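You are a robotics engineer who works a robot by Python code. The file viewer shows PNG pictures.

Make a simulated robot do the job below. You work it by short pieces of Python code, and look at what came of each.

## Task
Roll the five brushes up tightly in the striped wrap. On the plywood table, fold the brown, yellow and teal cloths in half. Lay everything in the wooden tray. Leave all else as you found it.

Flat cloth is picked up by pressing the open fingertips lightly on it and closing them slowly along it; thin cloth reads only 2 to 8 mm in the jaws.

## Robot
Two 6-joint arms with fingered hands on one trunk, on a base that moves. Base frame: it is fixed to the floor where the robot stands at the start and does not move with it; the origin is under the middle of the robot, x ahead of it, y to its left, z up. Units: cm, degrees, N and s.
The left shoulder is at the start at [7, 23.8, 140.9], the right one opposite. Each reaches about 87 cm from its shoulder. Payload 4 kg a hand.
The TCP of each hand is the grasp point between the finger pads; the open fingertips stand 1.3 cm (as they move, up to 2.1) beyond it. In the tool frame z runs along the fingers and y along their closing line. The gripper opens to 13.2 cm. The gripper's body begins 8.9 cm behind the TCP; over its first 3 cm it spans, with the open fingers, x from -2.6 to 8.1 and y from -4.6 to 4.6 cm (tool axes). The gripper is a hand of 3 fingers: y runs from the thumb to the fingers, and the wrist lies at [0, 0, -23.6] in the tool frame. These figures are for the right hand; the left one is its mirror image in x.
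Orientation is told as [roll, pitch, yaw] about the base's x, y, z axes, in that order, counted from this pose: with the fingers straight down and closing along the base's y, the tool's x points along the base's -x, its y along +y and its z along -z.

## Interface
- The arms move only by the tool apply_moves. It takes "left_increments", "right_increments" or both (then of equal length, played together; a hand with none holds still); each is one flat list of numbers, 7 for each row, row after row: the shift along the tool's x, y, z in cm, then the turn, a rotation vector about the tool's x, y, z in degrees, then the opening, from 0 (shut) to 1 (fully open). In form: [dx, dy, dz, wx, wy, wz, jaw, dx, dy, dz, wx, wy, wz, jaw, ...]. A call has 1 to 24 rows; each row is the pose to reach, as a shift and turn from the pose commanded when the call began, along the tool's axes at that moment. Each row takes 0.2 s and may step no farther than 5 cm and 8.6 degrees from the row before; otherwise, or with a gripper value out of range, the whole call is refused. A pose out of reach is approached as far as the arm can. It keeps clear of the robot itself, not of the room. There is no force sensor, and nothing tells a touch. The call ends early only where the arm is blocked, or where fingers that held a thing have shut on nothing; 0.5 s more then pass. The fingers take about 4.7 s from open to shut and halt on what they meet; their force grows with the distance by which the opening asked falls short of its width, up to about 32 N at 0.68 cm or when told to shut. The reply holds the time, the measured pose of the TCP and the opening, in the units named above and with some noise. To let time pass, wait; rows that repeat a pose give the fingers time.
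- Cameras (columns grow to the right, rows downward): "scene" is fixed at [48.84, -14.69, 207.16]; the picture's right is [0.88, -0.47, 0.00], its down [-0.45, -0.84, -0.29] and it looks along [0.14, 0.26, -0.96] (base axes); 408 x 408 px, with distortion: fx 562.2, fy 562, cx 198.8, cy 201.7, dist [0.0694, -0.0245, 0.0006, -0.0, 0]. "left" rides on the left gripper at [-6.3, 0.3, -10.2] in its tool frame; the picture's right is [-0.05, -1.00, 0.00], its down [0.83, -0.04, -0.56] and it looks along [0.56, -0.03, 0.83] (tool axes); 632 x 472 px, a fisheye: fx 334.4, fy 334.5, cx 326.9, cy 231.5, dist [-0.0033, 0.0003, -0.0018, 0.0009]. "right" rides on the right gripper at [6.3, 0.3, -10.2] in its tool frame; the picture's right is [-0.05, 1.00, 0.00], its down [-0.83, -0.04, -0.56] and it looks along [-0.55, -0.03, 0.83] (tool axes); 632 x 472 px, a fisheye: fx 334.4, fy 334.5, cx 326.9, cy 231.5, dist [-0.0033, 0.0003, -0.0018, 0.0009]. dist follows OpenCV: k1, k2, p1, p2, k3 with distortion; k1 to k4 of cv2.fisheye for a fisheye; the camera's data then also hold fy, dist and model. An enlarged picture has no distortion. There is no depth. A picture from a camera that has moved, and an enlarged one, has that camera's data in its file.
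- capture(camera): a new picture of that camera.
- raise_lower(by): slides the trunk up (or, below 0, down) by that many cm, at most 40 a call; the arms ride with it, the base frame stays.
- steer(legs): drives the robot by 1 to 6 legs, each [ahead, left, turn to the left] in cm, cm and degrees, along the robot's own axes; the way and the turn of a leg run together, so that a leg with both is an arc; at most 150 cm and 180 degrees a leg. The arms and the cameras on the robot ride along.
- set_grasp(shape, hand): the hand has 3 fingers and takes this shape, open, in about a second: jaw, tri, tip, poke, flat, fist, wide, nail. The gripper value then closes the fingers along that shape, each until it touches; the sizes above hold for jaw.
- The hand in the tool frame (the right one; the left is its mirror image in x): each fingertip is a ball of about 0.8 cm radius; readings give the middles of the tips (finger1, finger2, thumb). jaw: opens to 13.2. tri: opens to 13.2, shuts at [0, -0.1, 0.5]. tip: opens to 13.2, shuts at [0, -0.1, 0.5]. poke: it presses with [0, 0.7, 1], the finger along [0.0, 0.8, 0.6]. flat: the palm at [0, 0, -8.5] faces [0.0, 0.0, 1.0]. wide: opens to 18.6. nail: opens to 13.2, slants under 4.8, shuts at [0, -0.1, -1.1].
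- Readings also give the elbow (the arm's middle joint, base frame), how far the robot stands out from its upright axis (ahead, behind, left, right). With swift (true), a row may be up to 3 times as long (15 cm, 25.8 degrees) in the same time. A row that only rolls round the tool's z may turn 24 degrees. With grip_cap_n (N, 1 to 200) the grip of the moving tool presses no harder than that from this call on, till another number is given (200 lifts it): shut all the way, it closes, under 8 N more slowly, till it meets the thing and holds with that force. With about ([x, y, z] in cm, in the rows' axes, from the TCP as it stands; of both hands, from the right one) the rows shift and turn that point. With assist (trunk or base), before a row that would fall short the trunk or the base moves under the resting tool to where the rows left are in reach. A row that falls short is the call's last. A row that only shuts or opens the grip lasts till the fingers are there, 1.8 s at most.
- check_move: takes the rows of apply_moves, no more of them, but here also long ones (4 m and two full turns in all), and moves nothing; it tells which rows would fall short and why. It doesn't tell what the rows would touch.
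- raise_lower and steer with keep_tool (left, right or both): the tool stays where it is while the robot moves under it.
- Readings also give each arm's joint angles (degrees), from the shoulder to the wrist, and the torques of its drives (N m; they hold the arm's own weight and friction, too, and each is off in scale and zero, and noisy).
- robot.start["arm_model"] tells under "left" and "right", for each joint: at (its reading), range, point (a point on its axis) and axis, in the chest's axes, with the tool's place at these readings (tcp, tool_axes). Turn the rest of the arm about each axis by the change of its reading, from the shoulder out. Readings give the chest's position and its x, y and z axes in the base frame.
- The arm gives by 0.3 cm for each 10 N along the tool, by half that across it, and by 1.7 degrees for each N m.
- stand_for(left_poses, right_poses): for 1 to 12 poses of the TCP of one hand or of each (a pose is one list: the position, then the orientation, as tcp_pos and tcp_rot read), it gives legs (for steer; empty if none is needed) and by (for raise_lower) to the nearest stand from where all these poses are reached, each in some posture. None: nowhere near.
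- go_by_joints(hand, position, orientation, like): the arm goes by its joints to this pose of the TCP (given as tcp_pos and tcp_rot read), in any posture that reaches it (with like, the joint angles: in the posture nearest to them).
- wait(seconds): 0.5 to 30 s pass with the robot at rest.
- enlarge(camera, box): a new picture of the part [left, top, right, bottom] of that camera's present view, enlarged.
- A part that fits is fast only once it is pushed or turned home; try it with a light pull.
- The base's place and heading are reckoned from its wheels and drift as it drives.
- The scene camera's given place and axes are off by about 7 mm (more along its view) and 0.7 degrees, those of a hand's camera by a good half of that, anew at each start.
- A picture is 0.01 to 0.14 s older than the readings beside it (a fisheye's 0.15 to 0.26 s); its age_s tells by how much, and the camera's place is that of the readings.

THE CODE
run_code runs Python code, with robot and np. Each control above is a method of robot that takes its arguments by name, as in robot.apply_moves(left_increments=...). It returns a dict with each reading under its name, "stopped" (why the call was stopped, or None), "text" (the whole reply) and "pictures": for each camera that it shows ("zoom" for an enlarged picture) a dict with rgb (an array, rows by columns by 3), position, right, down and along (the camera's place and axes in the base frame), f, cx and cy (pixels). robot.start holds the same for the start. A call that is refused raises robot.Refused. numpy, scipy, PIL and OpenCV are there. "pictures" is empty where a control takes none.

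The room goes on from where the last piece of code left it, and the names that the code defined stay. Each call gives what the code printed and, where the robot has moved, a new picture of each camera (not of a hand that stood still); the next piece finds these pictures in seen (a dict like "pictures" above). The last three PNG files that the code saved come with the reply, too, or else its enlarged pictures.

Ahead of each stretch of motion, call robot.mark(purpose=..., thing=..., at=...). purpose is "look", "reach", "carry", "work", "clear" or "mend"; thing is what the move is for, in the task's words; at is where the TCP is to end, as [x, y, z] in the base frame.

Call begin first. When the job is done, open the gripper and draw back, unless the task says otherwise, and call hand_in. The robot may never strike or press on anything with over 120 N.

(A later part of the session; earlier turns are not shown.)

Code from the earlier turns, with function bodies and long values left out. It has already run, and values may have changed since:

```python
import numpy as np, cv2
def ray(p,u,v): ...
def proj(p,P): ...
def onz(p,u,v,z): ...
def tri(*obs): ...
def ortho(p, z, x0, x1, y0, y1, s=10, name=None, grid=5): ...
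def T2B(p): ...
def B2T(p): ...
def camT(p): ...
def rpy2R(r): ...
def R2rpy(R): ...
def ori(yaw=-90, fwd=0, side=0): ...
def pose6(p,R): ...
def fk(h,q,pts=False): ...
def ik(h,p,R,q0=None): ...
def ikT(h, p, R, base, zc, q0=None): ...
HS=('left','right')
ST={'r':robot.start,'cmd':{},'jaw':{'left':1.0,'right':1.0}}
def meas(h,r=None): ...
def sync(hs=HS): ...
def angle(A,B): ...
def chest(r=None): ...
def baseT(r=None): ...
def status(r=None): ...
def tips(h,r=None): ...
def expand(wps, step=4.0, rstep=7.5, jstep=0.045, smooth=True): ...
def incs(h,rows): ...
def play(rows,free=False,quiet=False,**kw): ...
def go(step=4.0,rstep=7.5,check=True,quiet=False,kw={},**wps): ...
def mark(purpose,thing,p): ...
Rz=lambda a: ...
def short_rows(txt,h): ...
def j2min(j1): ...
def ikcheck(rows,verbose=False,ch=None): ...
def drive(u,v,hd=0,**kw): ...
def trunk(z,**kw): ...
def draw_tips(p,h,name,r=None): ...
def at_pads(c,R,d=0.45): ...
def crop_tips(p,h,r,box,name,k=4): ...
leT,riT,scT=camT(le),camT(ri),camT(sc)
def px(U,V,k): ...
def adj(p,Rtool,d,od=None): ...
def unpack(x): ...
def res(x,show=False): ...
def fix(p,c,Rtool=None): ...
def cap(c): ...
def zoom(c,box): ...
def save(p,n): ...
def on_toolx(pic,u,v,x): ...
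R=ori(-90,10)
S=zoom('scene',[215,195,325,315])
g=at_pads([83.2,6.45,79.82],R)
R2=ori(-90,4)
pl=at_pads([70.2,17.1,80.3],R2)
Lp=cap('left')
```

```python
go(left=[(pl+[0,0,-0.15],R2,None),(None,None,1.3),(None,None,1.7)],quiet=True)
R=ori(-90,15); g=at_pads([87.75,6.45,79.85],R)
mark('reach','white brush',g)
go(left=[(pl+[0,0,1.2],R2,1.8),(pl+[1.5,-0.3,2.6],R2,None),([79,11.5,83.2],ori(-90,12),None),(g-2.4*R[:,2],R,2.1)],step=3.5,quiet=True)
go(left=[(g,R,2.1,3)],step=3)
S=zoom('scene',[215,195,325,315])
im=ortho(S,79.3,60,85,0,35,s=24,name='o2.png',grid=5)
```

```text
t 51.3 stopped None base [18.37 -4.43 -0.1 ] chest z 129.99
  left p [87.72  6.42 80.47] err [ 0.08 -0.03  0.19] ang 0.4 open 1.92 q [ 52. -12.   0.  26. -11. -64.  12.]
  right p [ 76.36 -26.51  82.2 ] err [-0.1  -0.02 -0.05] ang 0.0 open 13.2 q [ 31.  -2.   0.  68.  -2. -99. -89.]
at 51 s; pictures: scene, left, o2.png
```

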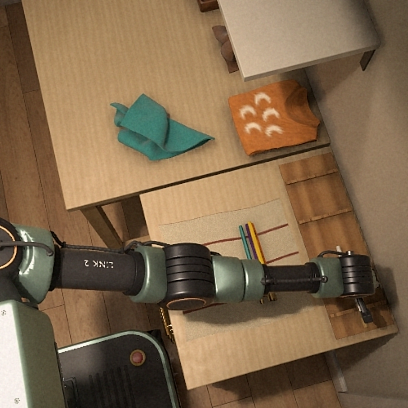

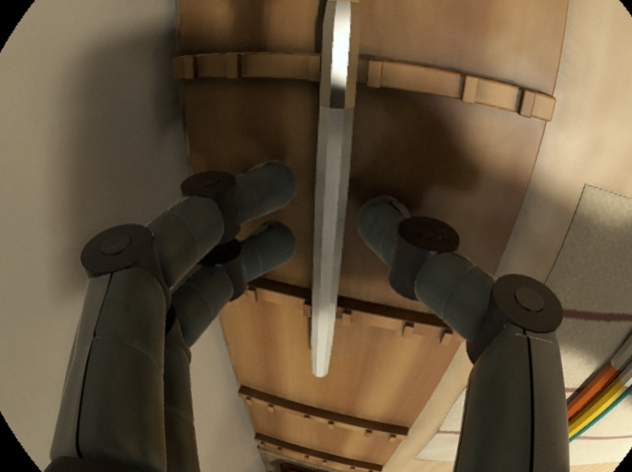

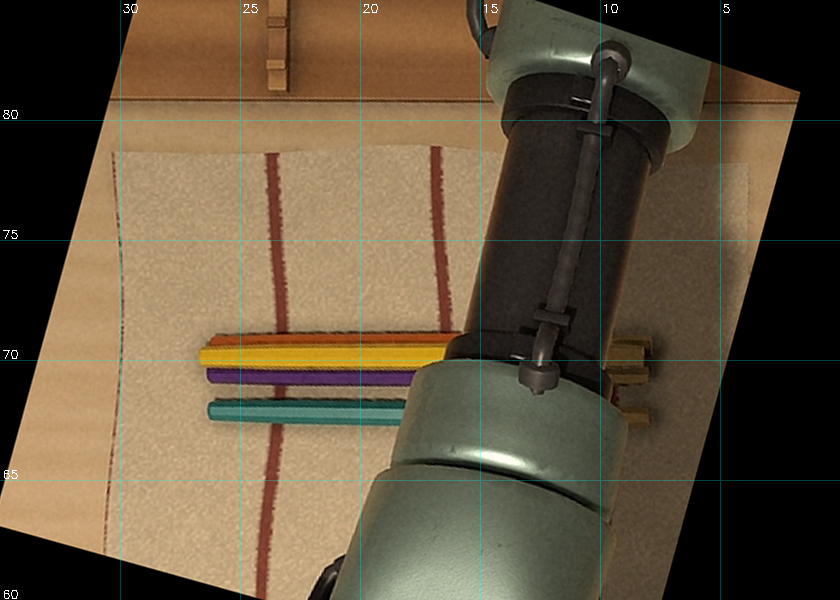

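```python
go(left=[(g,R,0.0)],kw=dict(grip_cap_n=8))
assert ST['r']['left_opening']>0.4
R2=ori(-90,19); pl=at_pads([68.7,17.0,80.55],R2)
mark('carry','white brush',pl)
go(left=[(g+[0,0,0.8],R,None),(g+[-0.6,0.2,2.4],R,None),([78,12.5,83.2],ori(-90,16),None),(pl+[0.4,-0.2,1.5],R2,None),(pl,R2,None,2)],step=3.5)
print(tips('left'))
Lp=cap('left')
im=ortho(Lp,78.9,62,78,8,30,s=36,name='o1.png',grid=1)
im=ortho(Lp,80.6,62,78,8,30,s=36,name='o2.png',grid=1)
```

```text
t 52.6 stopped None base [18.37 -4.44 -0.1 ] chest z 129.98
  left p [87.76  6.39 80.28] err [ 0.13 -0.06 -0.  ] ang 0.4 open 0.7 q [ 51. -12.   0.  26. -11. -63.  12.]
  right p [ 76.45 -26.52  82.17] err [-0.01 -0.03 -0.08] ang 0.0 open 13.2 q [ 31.  -2.   0.  68.  -2. -99. -89.]
t 55.3 stopped None base [18.37 -4.44 -0.1 ] chest z 129.98
  left p [68.52 17.03 80.97] err [-0.03  0.03 -0.01] ang 0.2 open 0.67 q [  2.  -4.   0. 103.  -4. -86.  -1.]
  right p [ 76.46 -26.5   82.18] err [ 0.   -0.01 -0.07] ang 0.0 open 13.2 q [ 31.  -2.   0.  67.  -2. -99. -89.]
[[69.68 15.82 80.7 ]
 [69.78 18.24 80.85]
 [67.43 17.   80.17]]
at 55 s; pictures: scene, left, o1.png, o2.png
```

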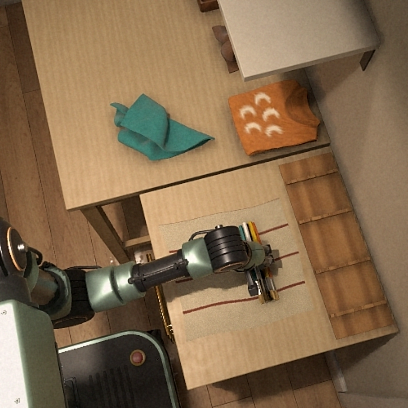

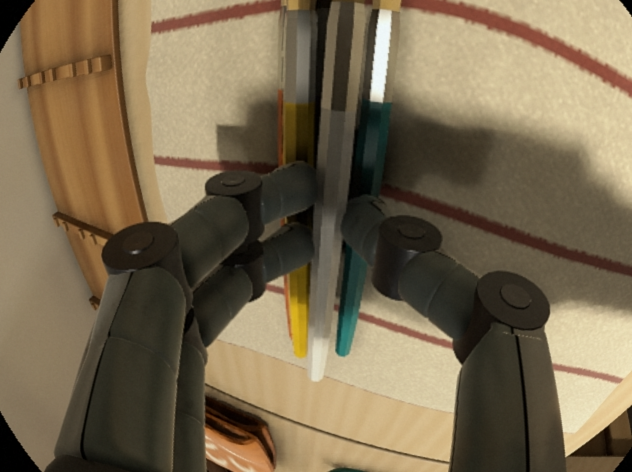

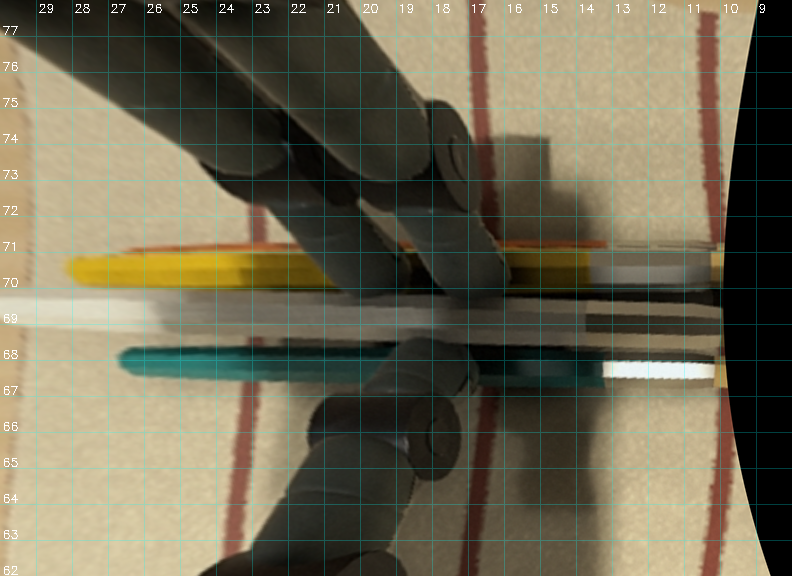

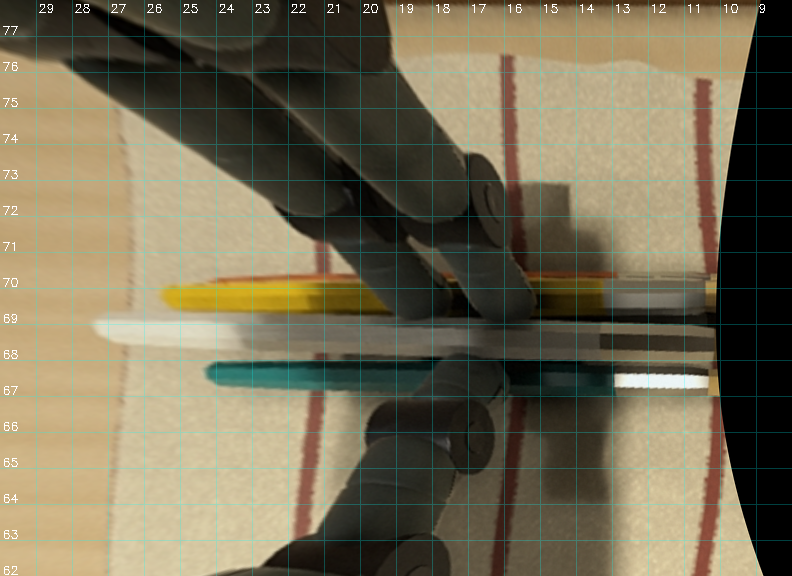

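```python
go(left=[(pl+[0,0,-0.08],R2,1.3),(None,None,1.7)],quiet=True)
def oS(h,fwd,side): return ori(-90,fwd,-side if h=='left' else side)   # side>0: fingers lean inward
print(oS('left',0,20)[:,2],oS('right',0,20)[:,2])
vb=baseT()[1]
mark('reach','striped wrap',[74,vb+12,87])
go(left=[(pl+[0,0,1.3],R2,1.8),(pl+[0.5,-1,4],R2,None),([74,vb+12,87],oS('left',6,10),2.6)],
   right=[([76.3,-26,84],ori(-6,0),12.0),([76,-25,86.5],ori(-14,1),11.0),([74,vb-12,87],oS('right',6,10),2.6,14)])
S=cap('scene')
im=ortho(S,22,10,55,-10,55,s=12,name='o1.png',grid=5)
im=ortho(S,0,10,55,-10,55,s=12,name='o2.png',grid=5)
```

```text
[ 0.   -0.34 -0.94] [ 0.    0.34 -0.94]
  IK left 12 [72.59  9.97 86.42] 0.0 [  18.  -11.    0.   93.   -3. -101.    1.]
  IK left 13 [72.94  9.37 86.57] 0.0 [  20.  -11.    0.   91.   -3. -102.    2.]
  IK left 14 [73.29  8.77 86.71] 0.0 [  21.  -11.    0.   89.   -2. -102.    2.]
  IK left 15 [73.65  8.16 86.86] 0.0 [  22.  -11.    0.   87.   -1. -103.    3.]
  IK left 16 [74.    7.56 87.  ] 0.0 [  24.  -11.    0.   85.   -1. -103.    3.]
  IK right 16 [ 74.   -16.44  87.  ] 0.0 [  24.  -12.    0.   85.   -2. -103.    3.]
Traceback (most recent call last):
  File "code39", line 7, in <module>
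    go(left=[(pl+[0,0,1.3],R2,1.8),(pl+[0.5,-1,4],R2,None),([74,vb+12,87],oS('left',6,10),2.6)],
    ~~^^^^^^^^^^^^^^^^^^^^^^^^^^^^^^^^^^^^^^^^^^^^^^^^^^^^^^^^^^^^^^^^^^^^^^^^^^^^^^^^^^^^^^^^^^
  File "code10", line 71, in go
    if check and not ikcheck(rows): raise RuntimeError('out of reach')
                                    ^^^^^^^^^^^^^^^^^^^^^^^^^^^^^^^^^^
RuntimeError: out of reach
at 57 s; pictures: scene, left
```

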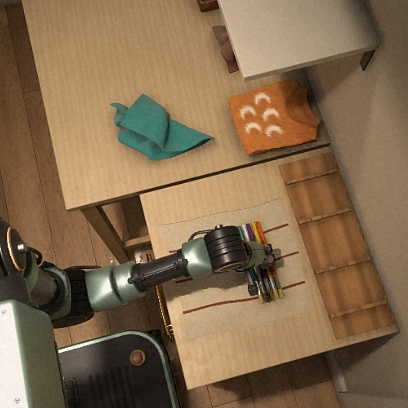

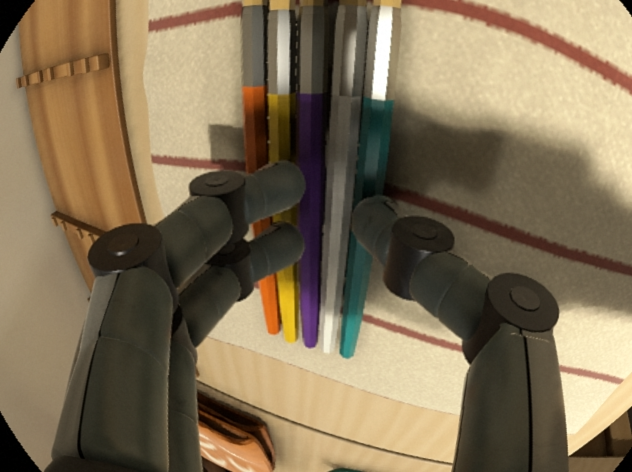

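```python
def minside(p,fwd,base,zc,h='left'):
    for s in range(0,50,2):
        q,e,el=ikT(h,p,oS(h,fwd,s),base,zc)
        if e<0.1 and q[1]>=j2min(q[0])+0.5: return s,q.round(0)
    return None,q.round(0),round(e,1)
for bu,zc in ((18.4,130),(18.4,136),(14,130)):
    print('base',bu,zc)
    for p,f in (([77.5,8.5,79.3],5),([77.5,8.5,84],5),([72,8.5,84],10),([66,8.5,80],20),([69,5.5,80],-15),([69,5.5,80],0),([69,5.5,80],30),([69,5.5,81],60)):
        print('  ',p,f,minside(p,f,(bu,0,0),zc))
S=cap('scene')
im=ortho(S,24,10,55,-20,55,s=12,name='o1.png',grid=5)
im=ortho(fix(scT,'scene'),0,10,55,-10,60,s=12,name='o2.png',grid=5)
```

```text
base 18.4 130
   [77.5, 8.5, 79.3] 5 (10, array([ 31., -13.,   0.,  59.,  -1., -85.,   6.]))
   [77.5, 8.5, 84] 5 (14, array([ 31., -12.,   0.,  68.,   3., -93.,   5.]))
   [72, 8.5, 84] 10 (24, array([ 16.,  -9.,   0.,  88.,  15., -94.,   2.]))
   [66, 8.5, 80] 20 (28, array([ -2.,  -8.,   0., 100.,  21., -80.,  -7.]))
   [69, 5.5, 80] -15 (20, array([  29.,  -12.,    0.,   61.,   12., -102.,   11.]))
   [69, 5.5, 80] 0 (30, array([ 17.,  -9.,   0.,  78.,  22., -94.,   4.]))
   [69, 5.5, 80] 30 (34, array([ -2.,  -9.,   0.,  94.,  29., -68., -17.]))
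   [69, 5.5, 81] 60 (34, array([-13.,  -9.,   0.,  94.,  53., -40., -56.]))
base 18.4 136
   [77.5, 8.5, 79.3] 5 (4, array([ 35., -14.,   0.,  41.,  -8., -72.,   9.]))
   [77.5, 8.5, 84] 5 (10, array([ 31., -12.,   0.,  56.,  -1., -82.,   6.]))
   [72, 8.5, 84] 10 (22, array([ 15.,  -9.,   0.,  79.,  13., -84.,  -1.]))
   [66, 8.5, 80] 20 (24, array([ -2.,  -9.,   0.,  90.,  16., -70.,  -9.]))
   [69, 5.5, 80] -15 (12, array([ 34., -13.,   0.,  43.,   3., -90.,  10.]))
   [69, 5.5, 80] 0 (28, array([ 18.,  -9.,   0.,  66.,  20., -84.,   0.]))
   [69, 5.5, 80] 30 (32, array([ -1.,  -8.,   0.,  83.,  29., -58., -21.]))
   [69, 5.5, 81] 60 (30, array([-11.,  -9.,   0.,  81.,  62., -30., -68.]))
base 14 130
   [77.5, 8.5, 79.3] 5 (0, array([ 47., -15.,   0.,  32., -11., -75.,  13.]))
   [77.5, 8.5, 84] 5 (0, array([ 44., -16.,   0.,  46., -12., -86.,  11.]))
   [72, 8.5, 84] 10 (20, array([ 24., -10.,   0.,  77.,  11., -91.,   3.]))
   [66, 8.5, 80] 20 (26, array([  5.,  -8.,   0.,  92.,  18., -79.,  -6.]))
   [69, 5.5, 80] -15 (0, array([ 49., -17.,   0.,  27.,  -7., -92.,  15.]))
   [69, 5.5, 80] 0 (24, array([ 26., -10.,   0.,  66.,  15., -91.,   5.]))
   [69, 5.5, 80] 30 (32, array([  6.,  -9.,   0.,  86.,  26., -67., -15.]))
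   [69, 5.5, 81] 60 (32, array([ -6.,  -9.,   0.,  88.,  50., -38., -52.]))
at 57 s; pictures: o1.png, o2.png
```

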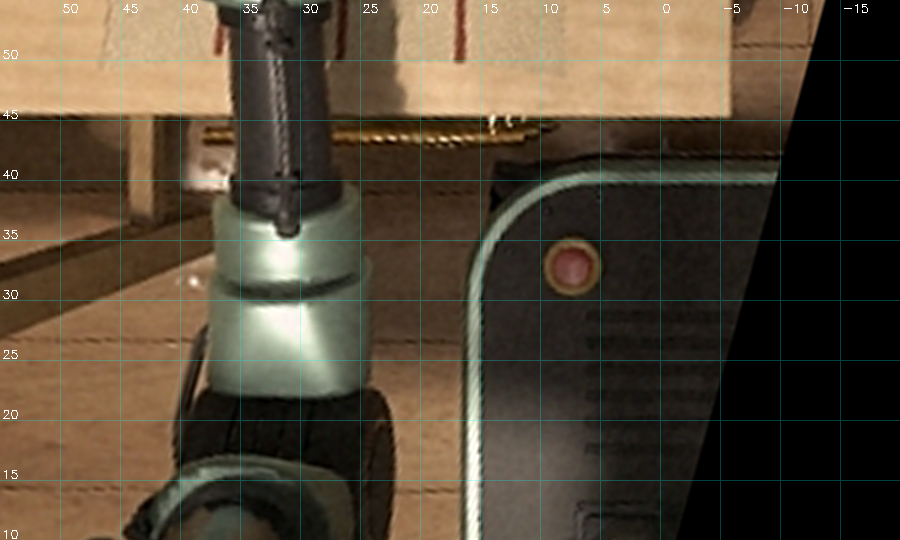

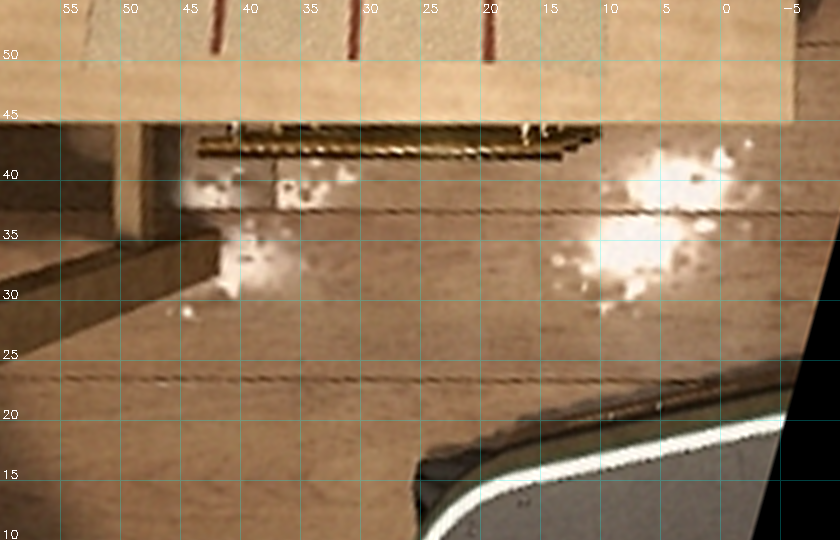

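```python
mark('reach','striped wrap',[76,16.8+10.5,86])
go(left=[(pl+[0,0,1.3],R2,1.8),(pl+[1,-0.5,3.5],R2,None),([79,vb+10.5,86],oS('left',5,12),2.6)],
   right=[([76.4,-26,84],ori(-6,0),12.0),([76.5,-25,86],ori(-14,1),11.0),([79,vb-10.5,86],oS('right',5,12),2.6,14)])
drive(15.5,16.8,0)
```

```text
t 61.4 stopped None base [18.37 -4.44 -0.1 ] chest z 129.98
  left p [78.99  6.12 85.96] err [-0.01  0.06 -0.04] ang 0.4 open 2.47 q [ 34. -10.   0.  68.   3. -96.   5.]
  right p [ 78.93 -14.92  85.99] err [-0.07  0.02 -0.01] ang 0.3 open 2.62 q [ 33. -10.   0.  69.   3. -96.   5.]
t 63.5 stopped None base [15.47 16.28  0.  ] chest z 129.98
  left p [76.03 27.36 85.98] err [0. 0. 0.] ang 0.0 open 2.47 q [ 34. -10.   0.  69.   3. -97.   5.]
  right p [75.9   6.34 86.01] err [0. 0. 0.] ang 0.0 open 2.62 q [ 33. -11.   0.  69.   3. -96.   5.]
at 64 s; pictures: scene, right, left
```

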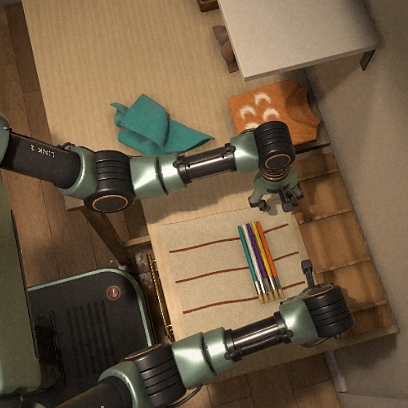

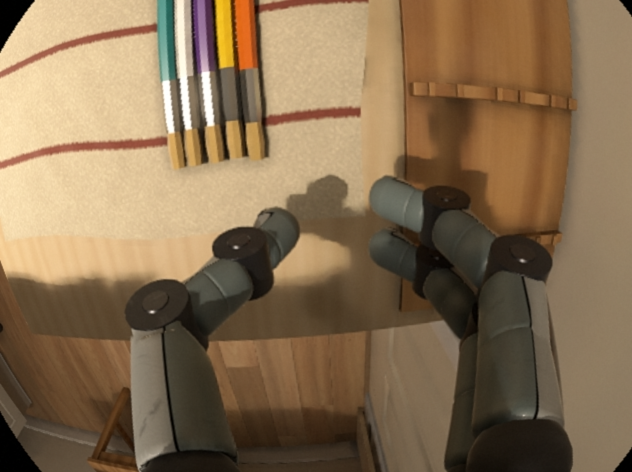

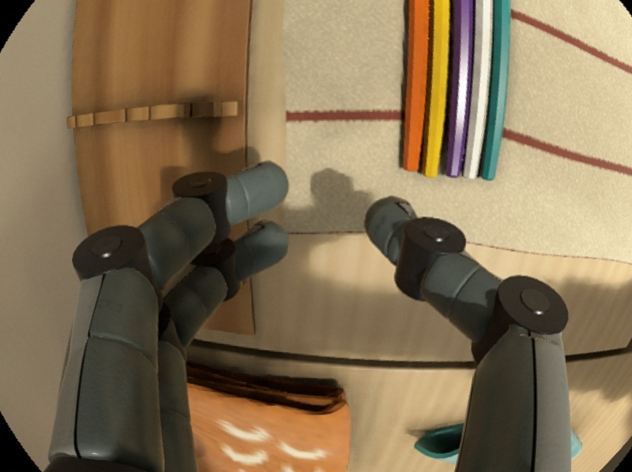

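```python
Lp=cap('left');Rp=cap('right');S=zoom('scene',[215,185,335,325])
a=ortho(Lp,78.35,62,86,0,35,s=24,name='o1.png',grid=2)
b=ortho(Rp,78.35,62,86,0,35,s=24,name='o2.png',grid=2)
c=ortho(S,78.35,62,86,0,35,s=24,name='o3.png',grid=2)
```

```text
at 64 s; pictures: o1.png, o2.png, o3.png
```

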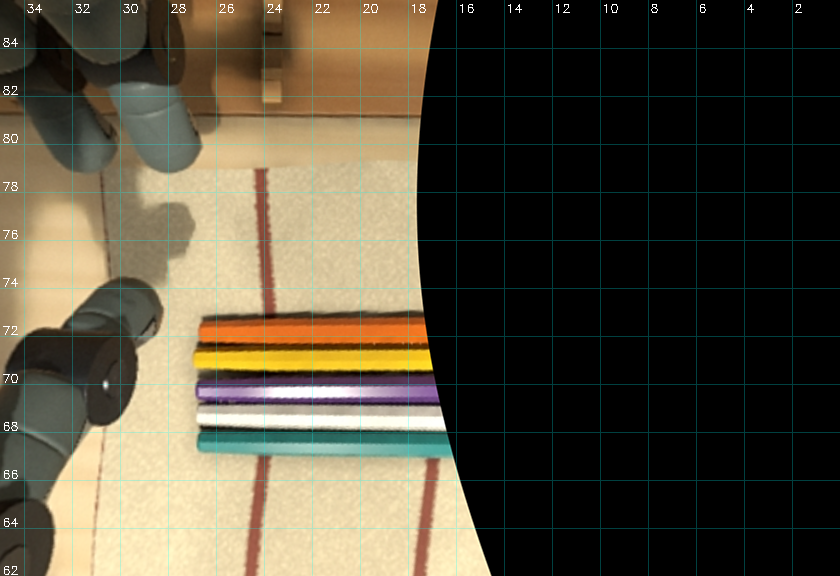

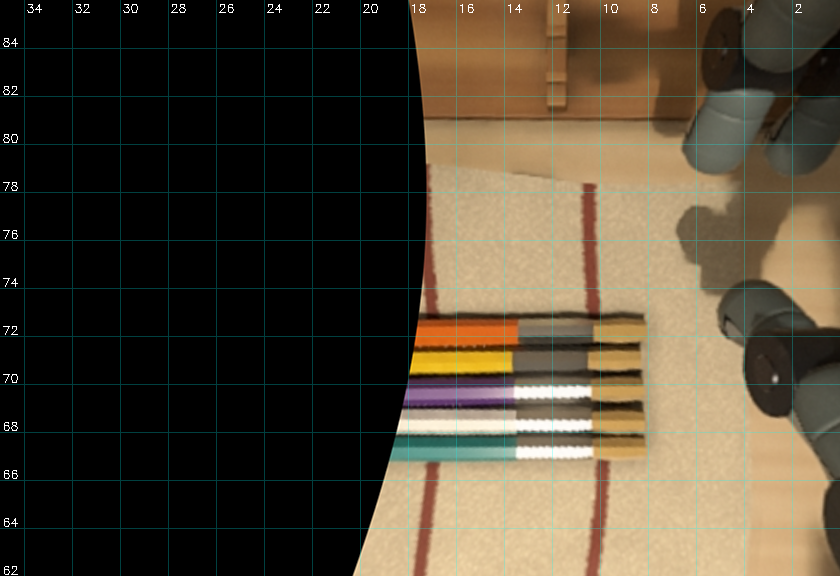

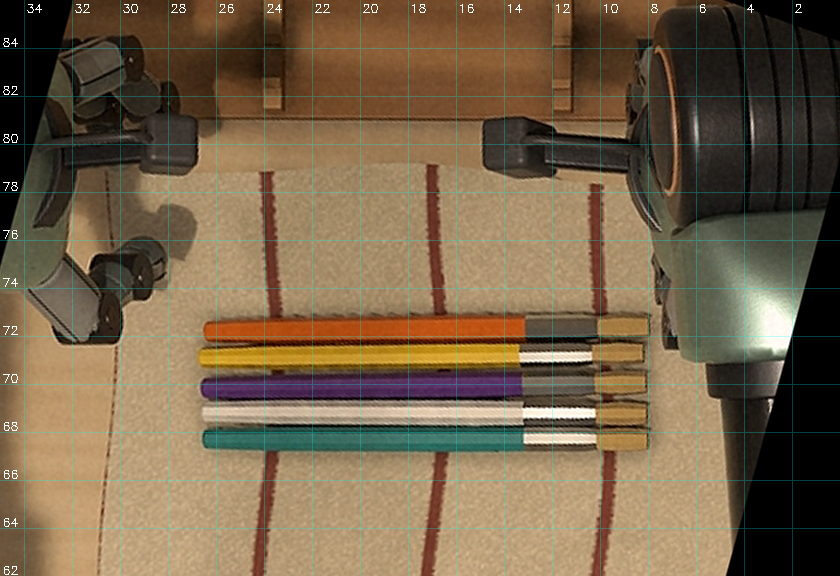

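```python
def ftool(h,op):
    y=op/2+0.83; s=-1 if h=='left' else 1
    return np.array([[1.2*s,y-0.03,0.52],[-1.2*s,y-0.03,0.54],[0,-y-0.08,0.38]])
def tcp_low(h,R,op,uv,zlow):
    f=ftool(h,op)@R.T; m=(f[:2].mean(0)+f[2])/2
    return np.array([uv[0]-m[0],uv[1]-m[1],zlow-f[:,2].min()])
RL,RR=oS('left',4,10),oS('right',4,10)
pL=tcp_low('left',RL,2.4,(76.5,25.2),79.3); pR=tcp_low('right',RR,2.4,(75.95,8.9),79.3)
mark('reach','striped wrap',pL)
go(left=[(pL+[0,0,1.5],RL,2.4),(pL,RL,2.4,3)],right=[(pR+[0,0,1.5],RR,2.4),(pR,RR,2.4,3)],step=3)
def feel():
    r=ST['r']
    for h in HS: print(h,'tips',np.array(r[h+'_fingertips']).ravel(),'z',tips(h)[:,2],'tq',r[h+'_joint torques'])
feel()
go(left=[(pL-[0,0,0.25],None,None)],right=[(pR-[0,0,0.25],None,None)]); feel()
```

```text
t 65.0 stopped None base [15.47 16.28 -0.1 ] chest z 129.98
  left p [76.59 25.15 79.88] err [ 0.07 -0.13 -0.02] ang 0.3 open 2.35 q [ 36. -12.   0.  53.  -0. -84.   6.]
  right p [75.98  8.7  79.89] err [ 0.01 -0.12 -0.01] ang 0.2 open 2.47 q [ 35. -13.   0.  55.  -1. -85.   6.]
left tips [-1.26  2.08  0.54  1.15  2.03  0.5   0.02 -2.05  0.38] z [79.71 79.33 79.36] tq [14.93, -4.06, 0.52, 6.07, 0.11, -0.11, 0.08]
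right tips [ 1.13  2.03  0.51 -1.15  1.92  0.43  0.05 -2.12  0.41] z [79.73 79.4  79.35] tq [15.46, -3.6, 0.65, 4.87, 0.21, 0.04, -0.08]
t 65.6 stopped None base [15.47 16.28 -0.1 ] chest z 129.98
  left p [76.48 25.2  79.71] err [-0.05 -0.08  0.06] ang 0.3 open 2.35 q [ 36. -12.   0.  53.  -0. -84.   6.]
  right p [75.98  8.73 79.62] err [ 0.01 -0.09 -0.03] ang 0.3 open 2.47 q [ 35. -13.   0.  54.  -1. -84.   6.]
left tips [-1.26  2.08  0.54  1.15  2.03  0.5   0.01 -2.03  0.39] z [79.54 79.16 79.18] tq [15.6, -3.96, 0.52, 5.25, 0.06, -0.05, 0.07]
right tips [ 1.13  2.03  0.51 -1.15  1.92  0.43  0.05 -2.12  0.41] z [79.46 79.13 79.07] tq [16.3, -3.98, 0.6, 4.66, 0.11, 0.11, -0.03]
at 66 s; pictures: scene, right, left
```

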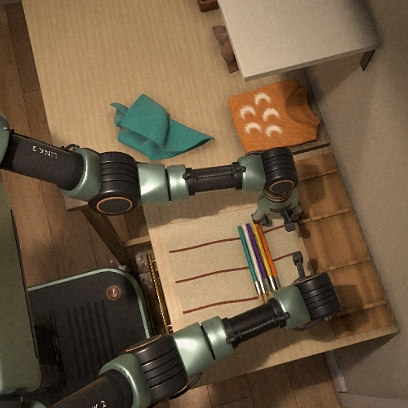

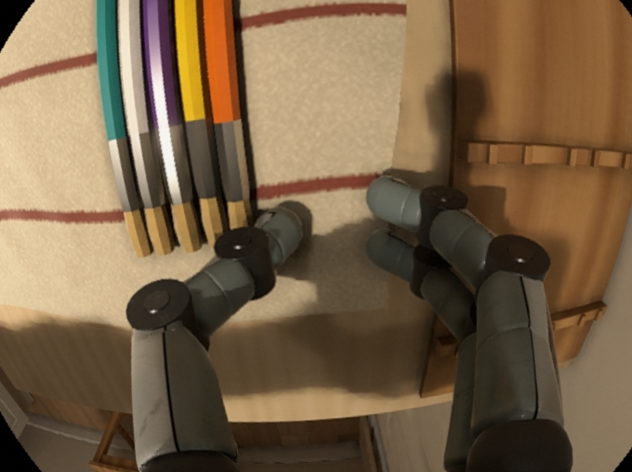

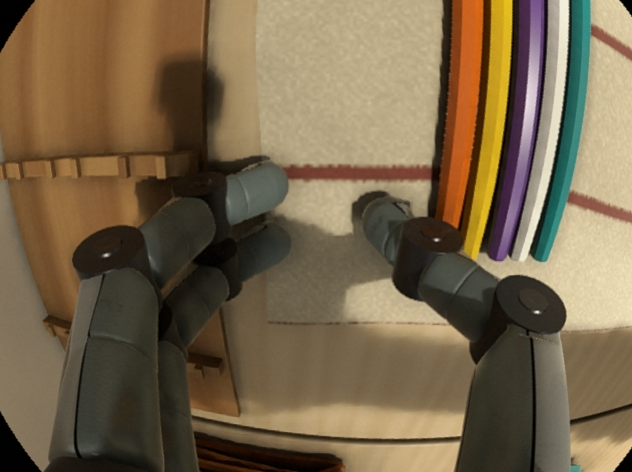

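```python
go(left=[(pL-[0,0,0.47],None,None)],right=[(pR-[0,0,0.5],None,None)]); feel()
```

```text
t 67.0 stopped None base [15.47 16.28 -0.1 ] chest z 129.99
  left p [76.54 25.2  79.66] err [ 0.01 -0.08  0.23] ang 0.3 open 2.54 q [ 36. -12.   0.  52.   0. -84.   6.]
  right p [75.96  8.74 79.63] err [-0.01 -0.08  0.23] ang 0.2 open 2.35 q [ 36. -13.   0.  53.  -1. -84.   6.]
left tips [-1.26  2.08  0.54  1.15  2.03  0.5  -0.03 -2.1   0.37] z [79.49 79.11 79.15] tq [13.65, -3.61, 0.19, 5.1, 0.11, 0.25, 0.07]
right tips [ 1.13  2.03  0.51 -1.15  1.92  0.43  0.05 -2.12  0.41] z [79.47 79.14 79.09] tq [14.21, -3.52, 0.54, 2.78, 0.18, 0.4, -0.06]
at 67 s; pictures: scene
```

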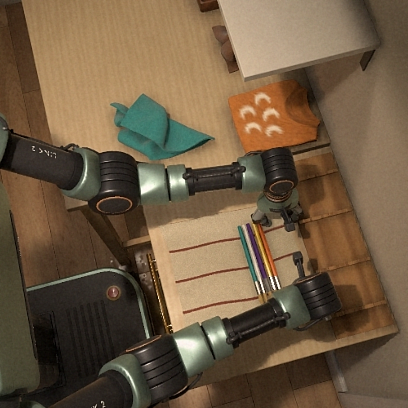

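```python
cL,cR=ST['cmd']['left'][0],ST['cmd']['right'][0]
mark('work','striped wrap',cL+[-1.2,0,0])
go(left=[(cL+[-1.15,0,0.03],None,0.0,7),(None,None,0.0,2)],right=[(cR+[-1.15,0,0.03],None,0.0,7),(None,None,0.0,2)],kw=dict(grip_cap_n=15)); feel()
```

```text
t 69.4 stopped None base [15.47 16.28 -0.1 ] chest z 129.99
  left p [75.37 25.16 79.5 ] err [-0.01 -0.12  0.04] ang 0.3 open 0.55 q [ 33. -12.   0.  57.  -1. -85.   6.]
  right p [74.89  8.69 79.59] err [ 0.06 -0.13  0.16] ang 0.3 open 0.0 q [ 32. -13.   0.  58.  -2. -86.   6.]
left tips [-1.2   0.64  0.28  1.12  0.54  0.33 -0.05 -0.6   0.17] z [79.48 79.02 79.3 ] tq [15.34, -4.37, 0.64, 5.54, 0.16, 0.0, 0.03]
right tips [ 1.28  0.5   0.57 -1.09  0.38  0.56 -0.05 -0.5   0.4 ] z [79.29 78.88 79.15] tq [13.48, -4.6, 0.87, 3.61, 0.2, 0.0, 0.01]
at 69 s; pictures: scene, right, left
```

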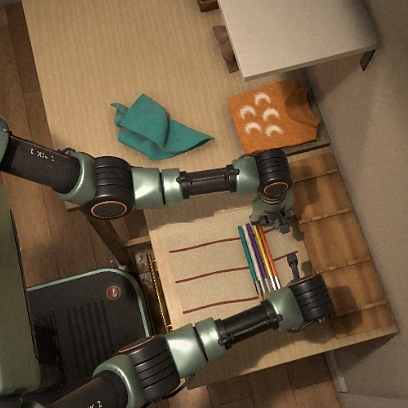

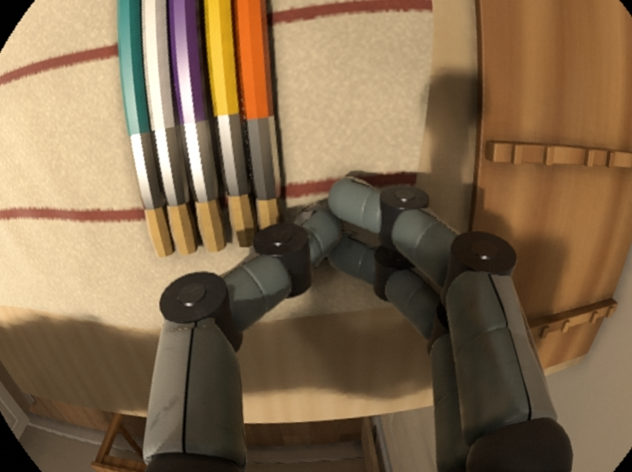

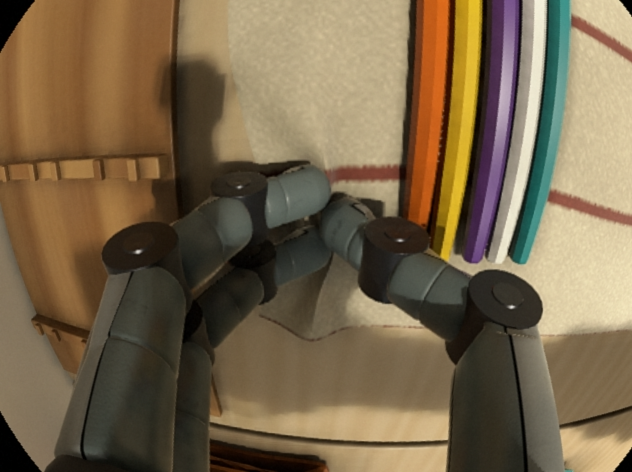

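```python
save(zoom('left',[210,120,430,360]),'z1.png'); save(zoom('right',[240,110,460,340]),'z2.png')
S=zoom('scene',[235,185,315,265]); save(S,'z3.png')
print(ST['r']['text'])
```

```text
time: 69.4
left_tcp_pos: [79.07, 7.84, 79.5]
left_tcp_rot: [4.1, -10.0, -103.8]
left_opening: 0.55
left_shape: jaw
left_fingertips: [[-1.2, 0.64, 0.28], [1.12, 0.54, 0.33], [-0.05, -0.6, 0.17]]
left_joint angles: [33.3, -12.3, 0.0, 56.8, -0.7, -85.4, 5.8]
left_joint torques: [15.34, -4.37, 0.64, 5.54, 0.16, 0.0, 0.03]
left_elbow: [48.6, 23.4, 105.5]
right_tcp_pos: [74.95, -8.12, 79.59]
right_tcp_rot: [4.3, 10.0, -101.9]
right_opening: 0.0
right_shape: jaw
right_fingertips: [[1.28, 0.5, 0.57], [-1.09, 0.38, 0.56], [-0.05, -0.5, 0.4]]
right_joint angles: [32.3, -13.4, 0.0, 58.2, -1.8, -85.7, 6.1]
right_joint torques: [13.48, -4.6, 0.87, 3.61, 0.2, 0.0, 0.01]
right_elbow: [40.6, -9.0, 105.3]
left joints allow a turn about the tool's z of: [170.0, -160.0]
right joints allow a turn about the tool's z of: [160.0, -170.0]
trunk travel left (down, up): [-74.6, 19.4]
robot x, y, heading: [18.69, 12.45, -12.9]
stands out: [65.0, 27.0, 30.0, 30.0]
chest position: [19.09, 12.73, 129.99]
chest axes: [[0.9745, -0.2242, -0.0026], [0.2242, 0.9745, 0.0], [0.0025, -0.0006, 1.0]]
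at 72 s; pictures: z1.png, z2.png, z3.png
```

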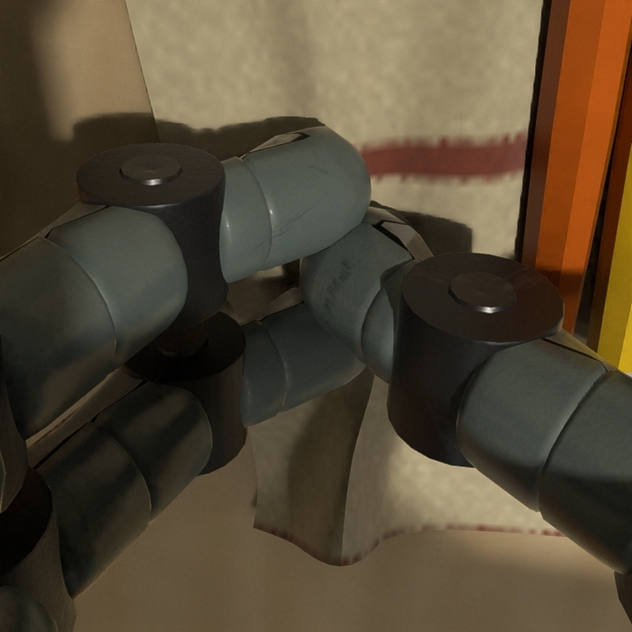

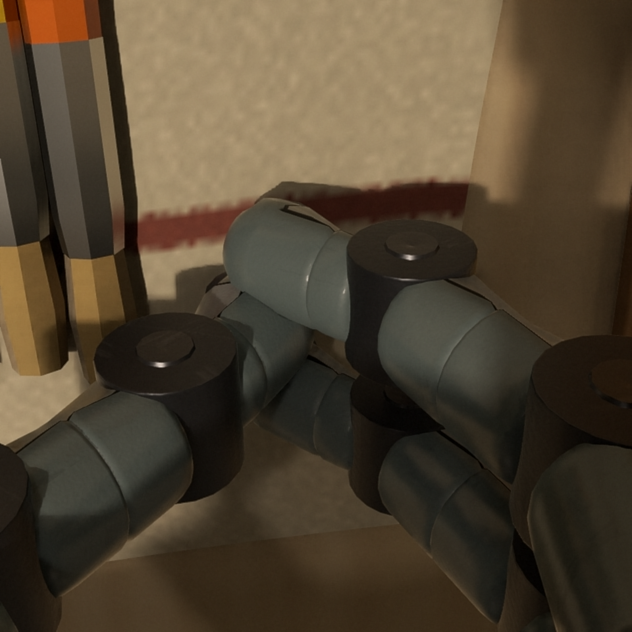

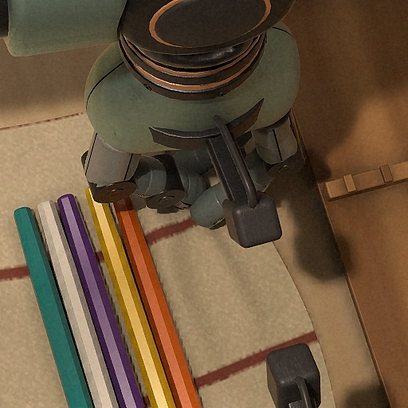

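```python
Rp=cap('right'); ortho(Rp,78.35,66,84,0,20,s=36,name='o1.png',grid=1)
RR=oS('right',2,3); pR=tcp_low('right',RR,3.2,(75.25,6.8),78.83)
cR=ST['cmd']['right'][0]
mark('mend','striped wrap',pR)
go(right=[(cR+[0,0,0.9],None,0.6),(pR+[0,0,1.1],RR,3.2,4),(pR,RR,3.2,3)]); feel()
```

```text
t 78.0 stopped None base [15.47 16.28 -0.1 ] chest z 129.99
  left p [75.36 25.17 79.54] err [-0.02 -0.11  0.08] ang 0.3 open 0.0 q [ 33. -12.   0.  57.  -1. -86.   6.]
  right p [75.27  6.72 79.48] err [-0.02 -0.05  0.13] ang 0.3 open 3.24 q [ 36. -14.   0.  53.  -8. -87.   8.]
left tips [-1.26  0.25  0.4   1.23  0.03  0.33 -0.02 -0.08  0.08] z [79.38 79.01 79.46] tq [14.26, -3.76, 0.16, 5.15, 0.13, -0.16, 0.05]
right tips [ 1.2   2.46  0.53 -1.23  2.34  0.41 -0.01 -2.45  0.4 ] z [79.1  79.08 79.  ] tq [14.92, -3.58, 0.6, 3.63, 0.12, 0.26, 0.05]
at 78 s; pictures: scene, right, left, o1.png
```

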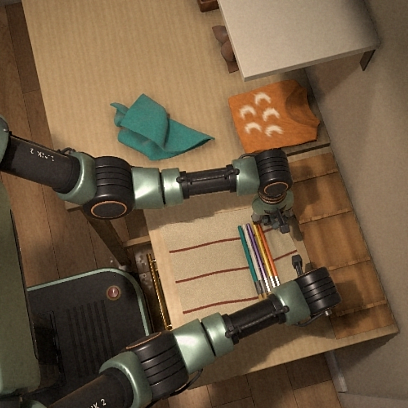

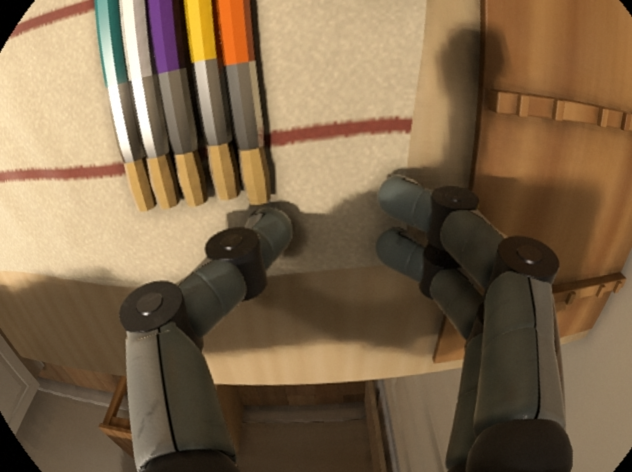

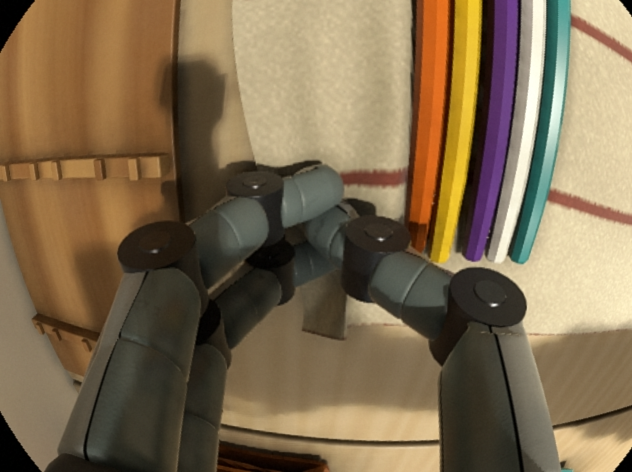

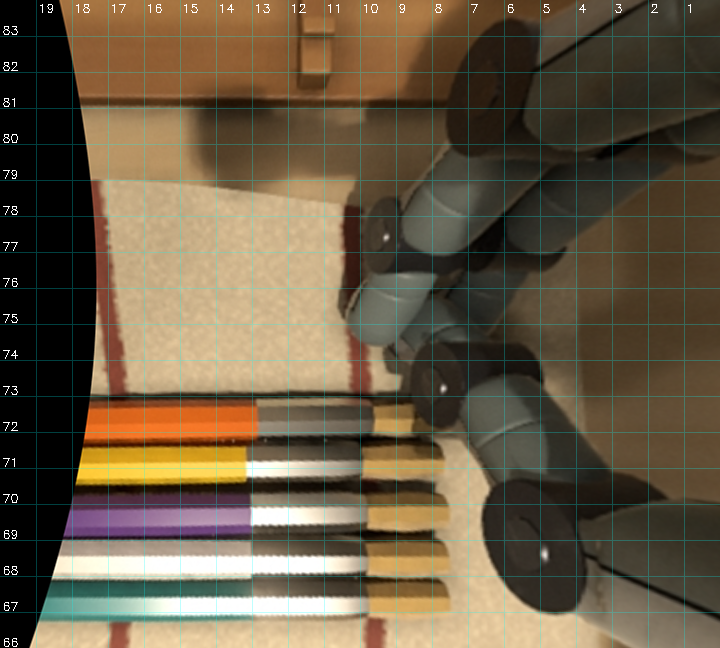

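```python
cR=ST['cmd']['right'][0]
go(right=[(cR+[-0.9,0,0.0],None,0.0,10),(None,None,0.0,3)],kw=dict(grip_cap_n=15)); feel()
save(zoom('left',[210,120,430,360]),'z1.png'); save(zoom('right',[240,110,460,340]),'z2.png')
```

```text
t 83.8 stopped None base [15.47 16.28 -0.1 ] chest z 129.98
  left p [75.4  25.18 79.56] err [ 0.03 -0.1   0.1 ] ang 0.3 open 0.0 q [ 33. -12.   0.  57.  -1. -86.   6.]
  right p [74.38  6.68 79.42] err [-0.01 -0.09  0.07] ang 0.3 open 0.0 q [ 33. -14.   0.  57.  -9. -88.   7.]
left tips [-1.17  0.2   0.51  1.15 -0.12  0.28  0.04 -0.12  0.18] z [79.27 79.08 79.37] tq [12.92, -4.78, 0.71, 4.83, 0.08, -0.23, 0.03]
right tips [ 1.24  0.22  0.5  -1.15  0.15  0.39  0.03 -0.26  0.32] z [79.   78.97 79.09] tq [13.05, -3.56, 0.77, 3.82, 0.03, -0.1, 0.02]
at 84 s; pictures: scene, right, z1.png, z2.png
```

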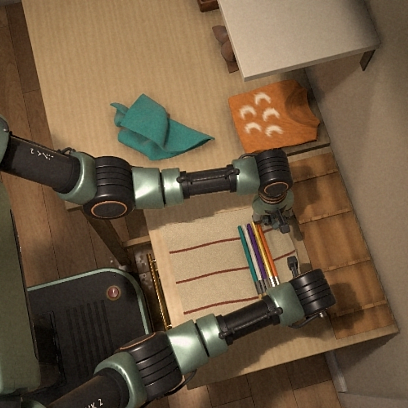

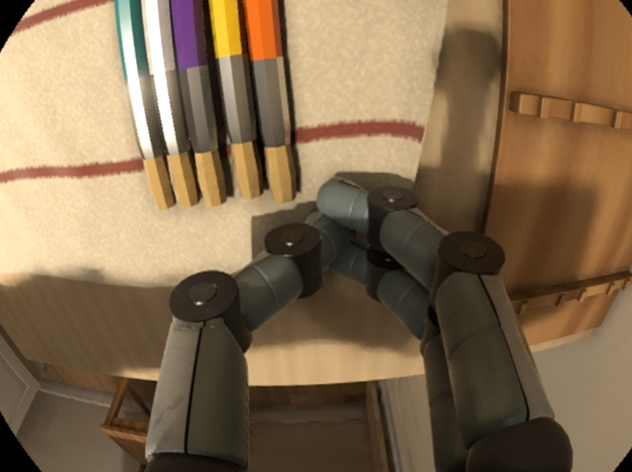

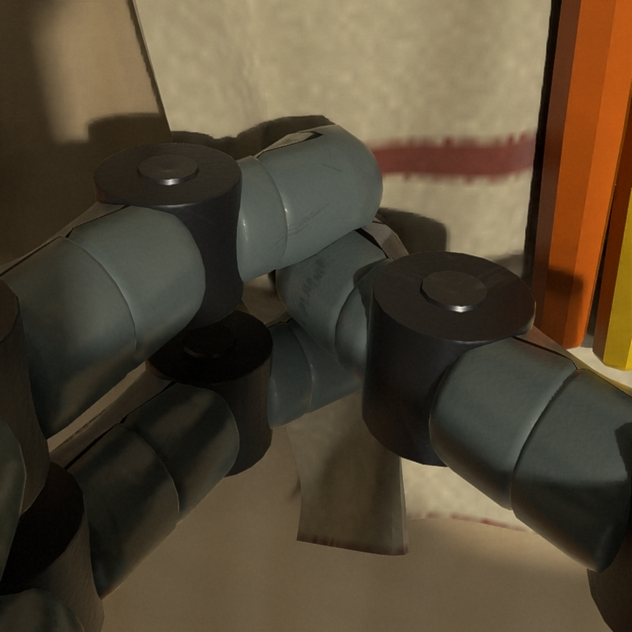

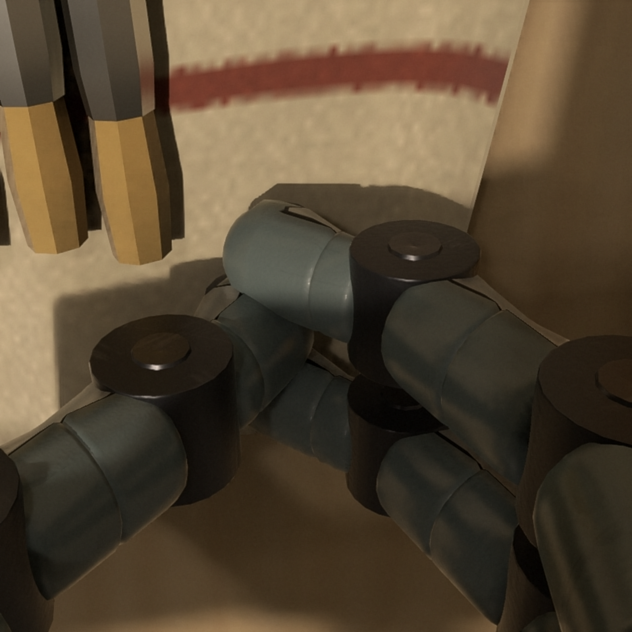

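```python
cL,cR=ST['cmd']['left'][0],ST['cmd']['right'][0]
mark('work','striped wrap',cL+[-1,0,2])
go(left=[(cL+[-0.2,0,0.8],None,None),(cL+[-1.0,0,2.0],oS('left',4,12),None,2)],right=[(cR+[-0.1,0,0.8],None,None),(cR+[-0.7,0,2.0],oS('right',3,6),None,2)]); feel()
save(zoom('left',[190,60,470,380]),'z1.png'); save(zoom('right',[200,60,480,360]),'z2.png'); save(zoom('scene',[215,185,335,325]),'z3.png')
```

```text
IK right 2 [73.69  6.78 81.35] 0.0 [ 31. -14.   0.  63.  -6. -92.   6.]
Traceback (most recent call last):
  File "code49", line 4, in <module>
    go(left=[(cL+[-0.2,0,0.8],None,None),(cL+[-1.0,0,2.0],oS('left',4,12),None,2)],right=[(cR+[-0.1,0,0.8],None,None),(cR+[-0.7,0,2.0],oS('right',3,6),None,2)]); feel()
    ~~^^^^^^^^^^^^^^^^^^^^^^^^^^^^^^^^^^^^^^^^^^^^^^^^^^^^^^^^^^^^^^^^^^^^^^^^^^^^^^^^^^^^^^^^^^^^^^^^^^^^^^^^^^^^^^^^^^^^^^^^^^^^^^^^^^^^^^^^^^^^^^^^^^^^^^^^^^
  File "code10", line 71, in go
    if check and not ikcheck(rows): raise RuntimeError('out of reach')
                                    ^^^^^^^^^^^^^^^^^^^^^^^^^^^^^^^^^^
RuntimeError: out of reach
at 84 s; pictures: none, as the robot has not moved
```

```python
go(left=[(cL+[-0.2,0,0.8],None,None),(cL+[-1.0,0,2.0],oS('left',4,13),None,2)],right=[(cR+[-0.1,0,0.8],oS('right',2,5),None),(cR+[-0.7,0,2.0],oS('right',3,10),None,2)]); feel()
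save(zoom('left',[190,60,470,380]),'z1.png'); save(zoom('right',[200,60,480,360]),'z2.png'); save(zoom('scene',[215,185,335,325]),'z3.png')
```

```text
t 86.0 stopped None base [15.47 16.28 -0.1 ] chest z 129.98
  left p [74.3  25.2  81.43] err [-0.07 -0.08 -0.03] ang 0.2 open 0.0 q [ 30. -12.   0.  65.   2. -90.   5.]
  right p [73.65  6.68 81.36] err [-0.04 -0.09  0.01] ang 0.2 open 0.0 q [ 30. -12.   0.  66.  -1. -92.   5.]
left tips [-1.21  0.35  0.48  1.23 -0.29  0.3   0.04 -0.12  0.18] z [81.26 80.85 81.24] tq [14.91, -4.72, 0.24, 5.97, 0.25, -0.12, -0.01]
right tips [ 1.21  0.35  0.46 -1.16  0.38  0.47 -0.05 -0.51  0.4 ] z [81.13 80.72 80.93] tq [15.44, -3.14, 0.75, 4.62, 0.15, 0.13, -0.03]
at 87 s; pictures: scene, right, left, z1.png, z2.png, z3.png
```

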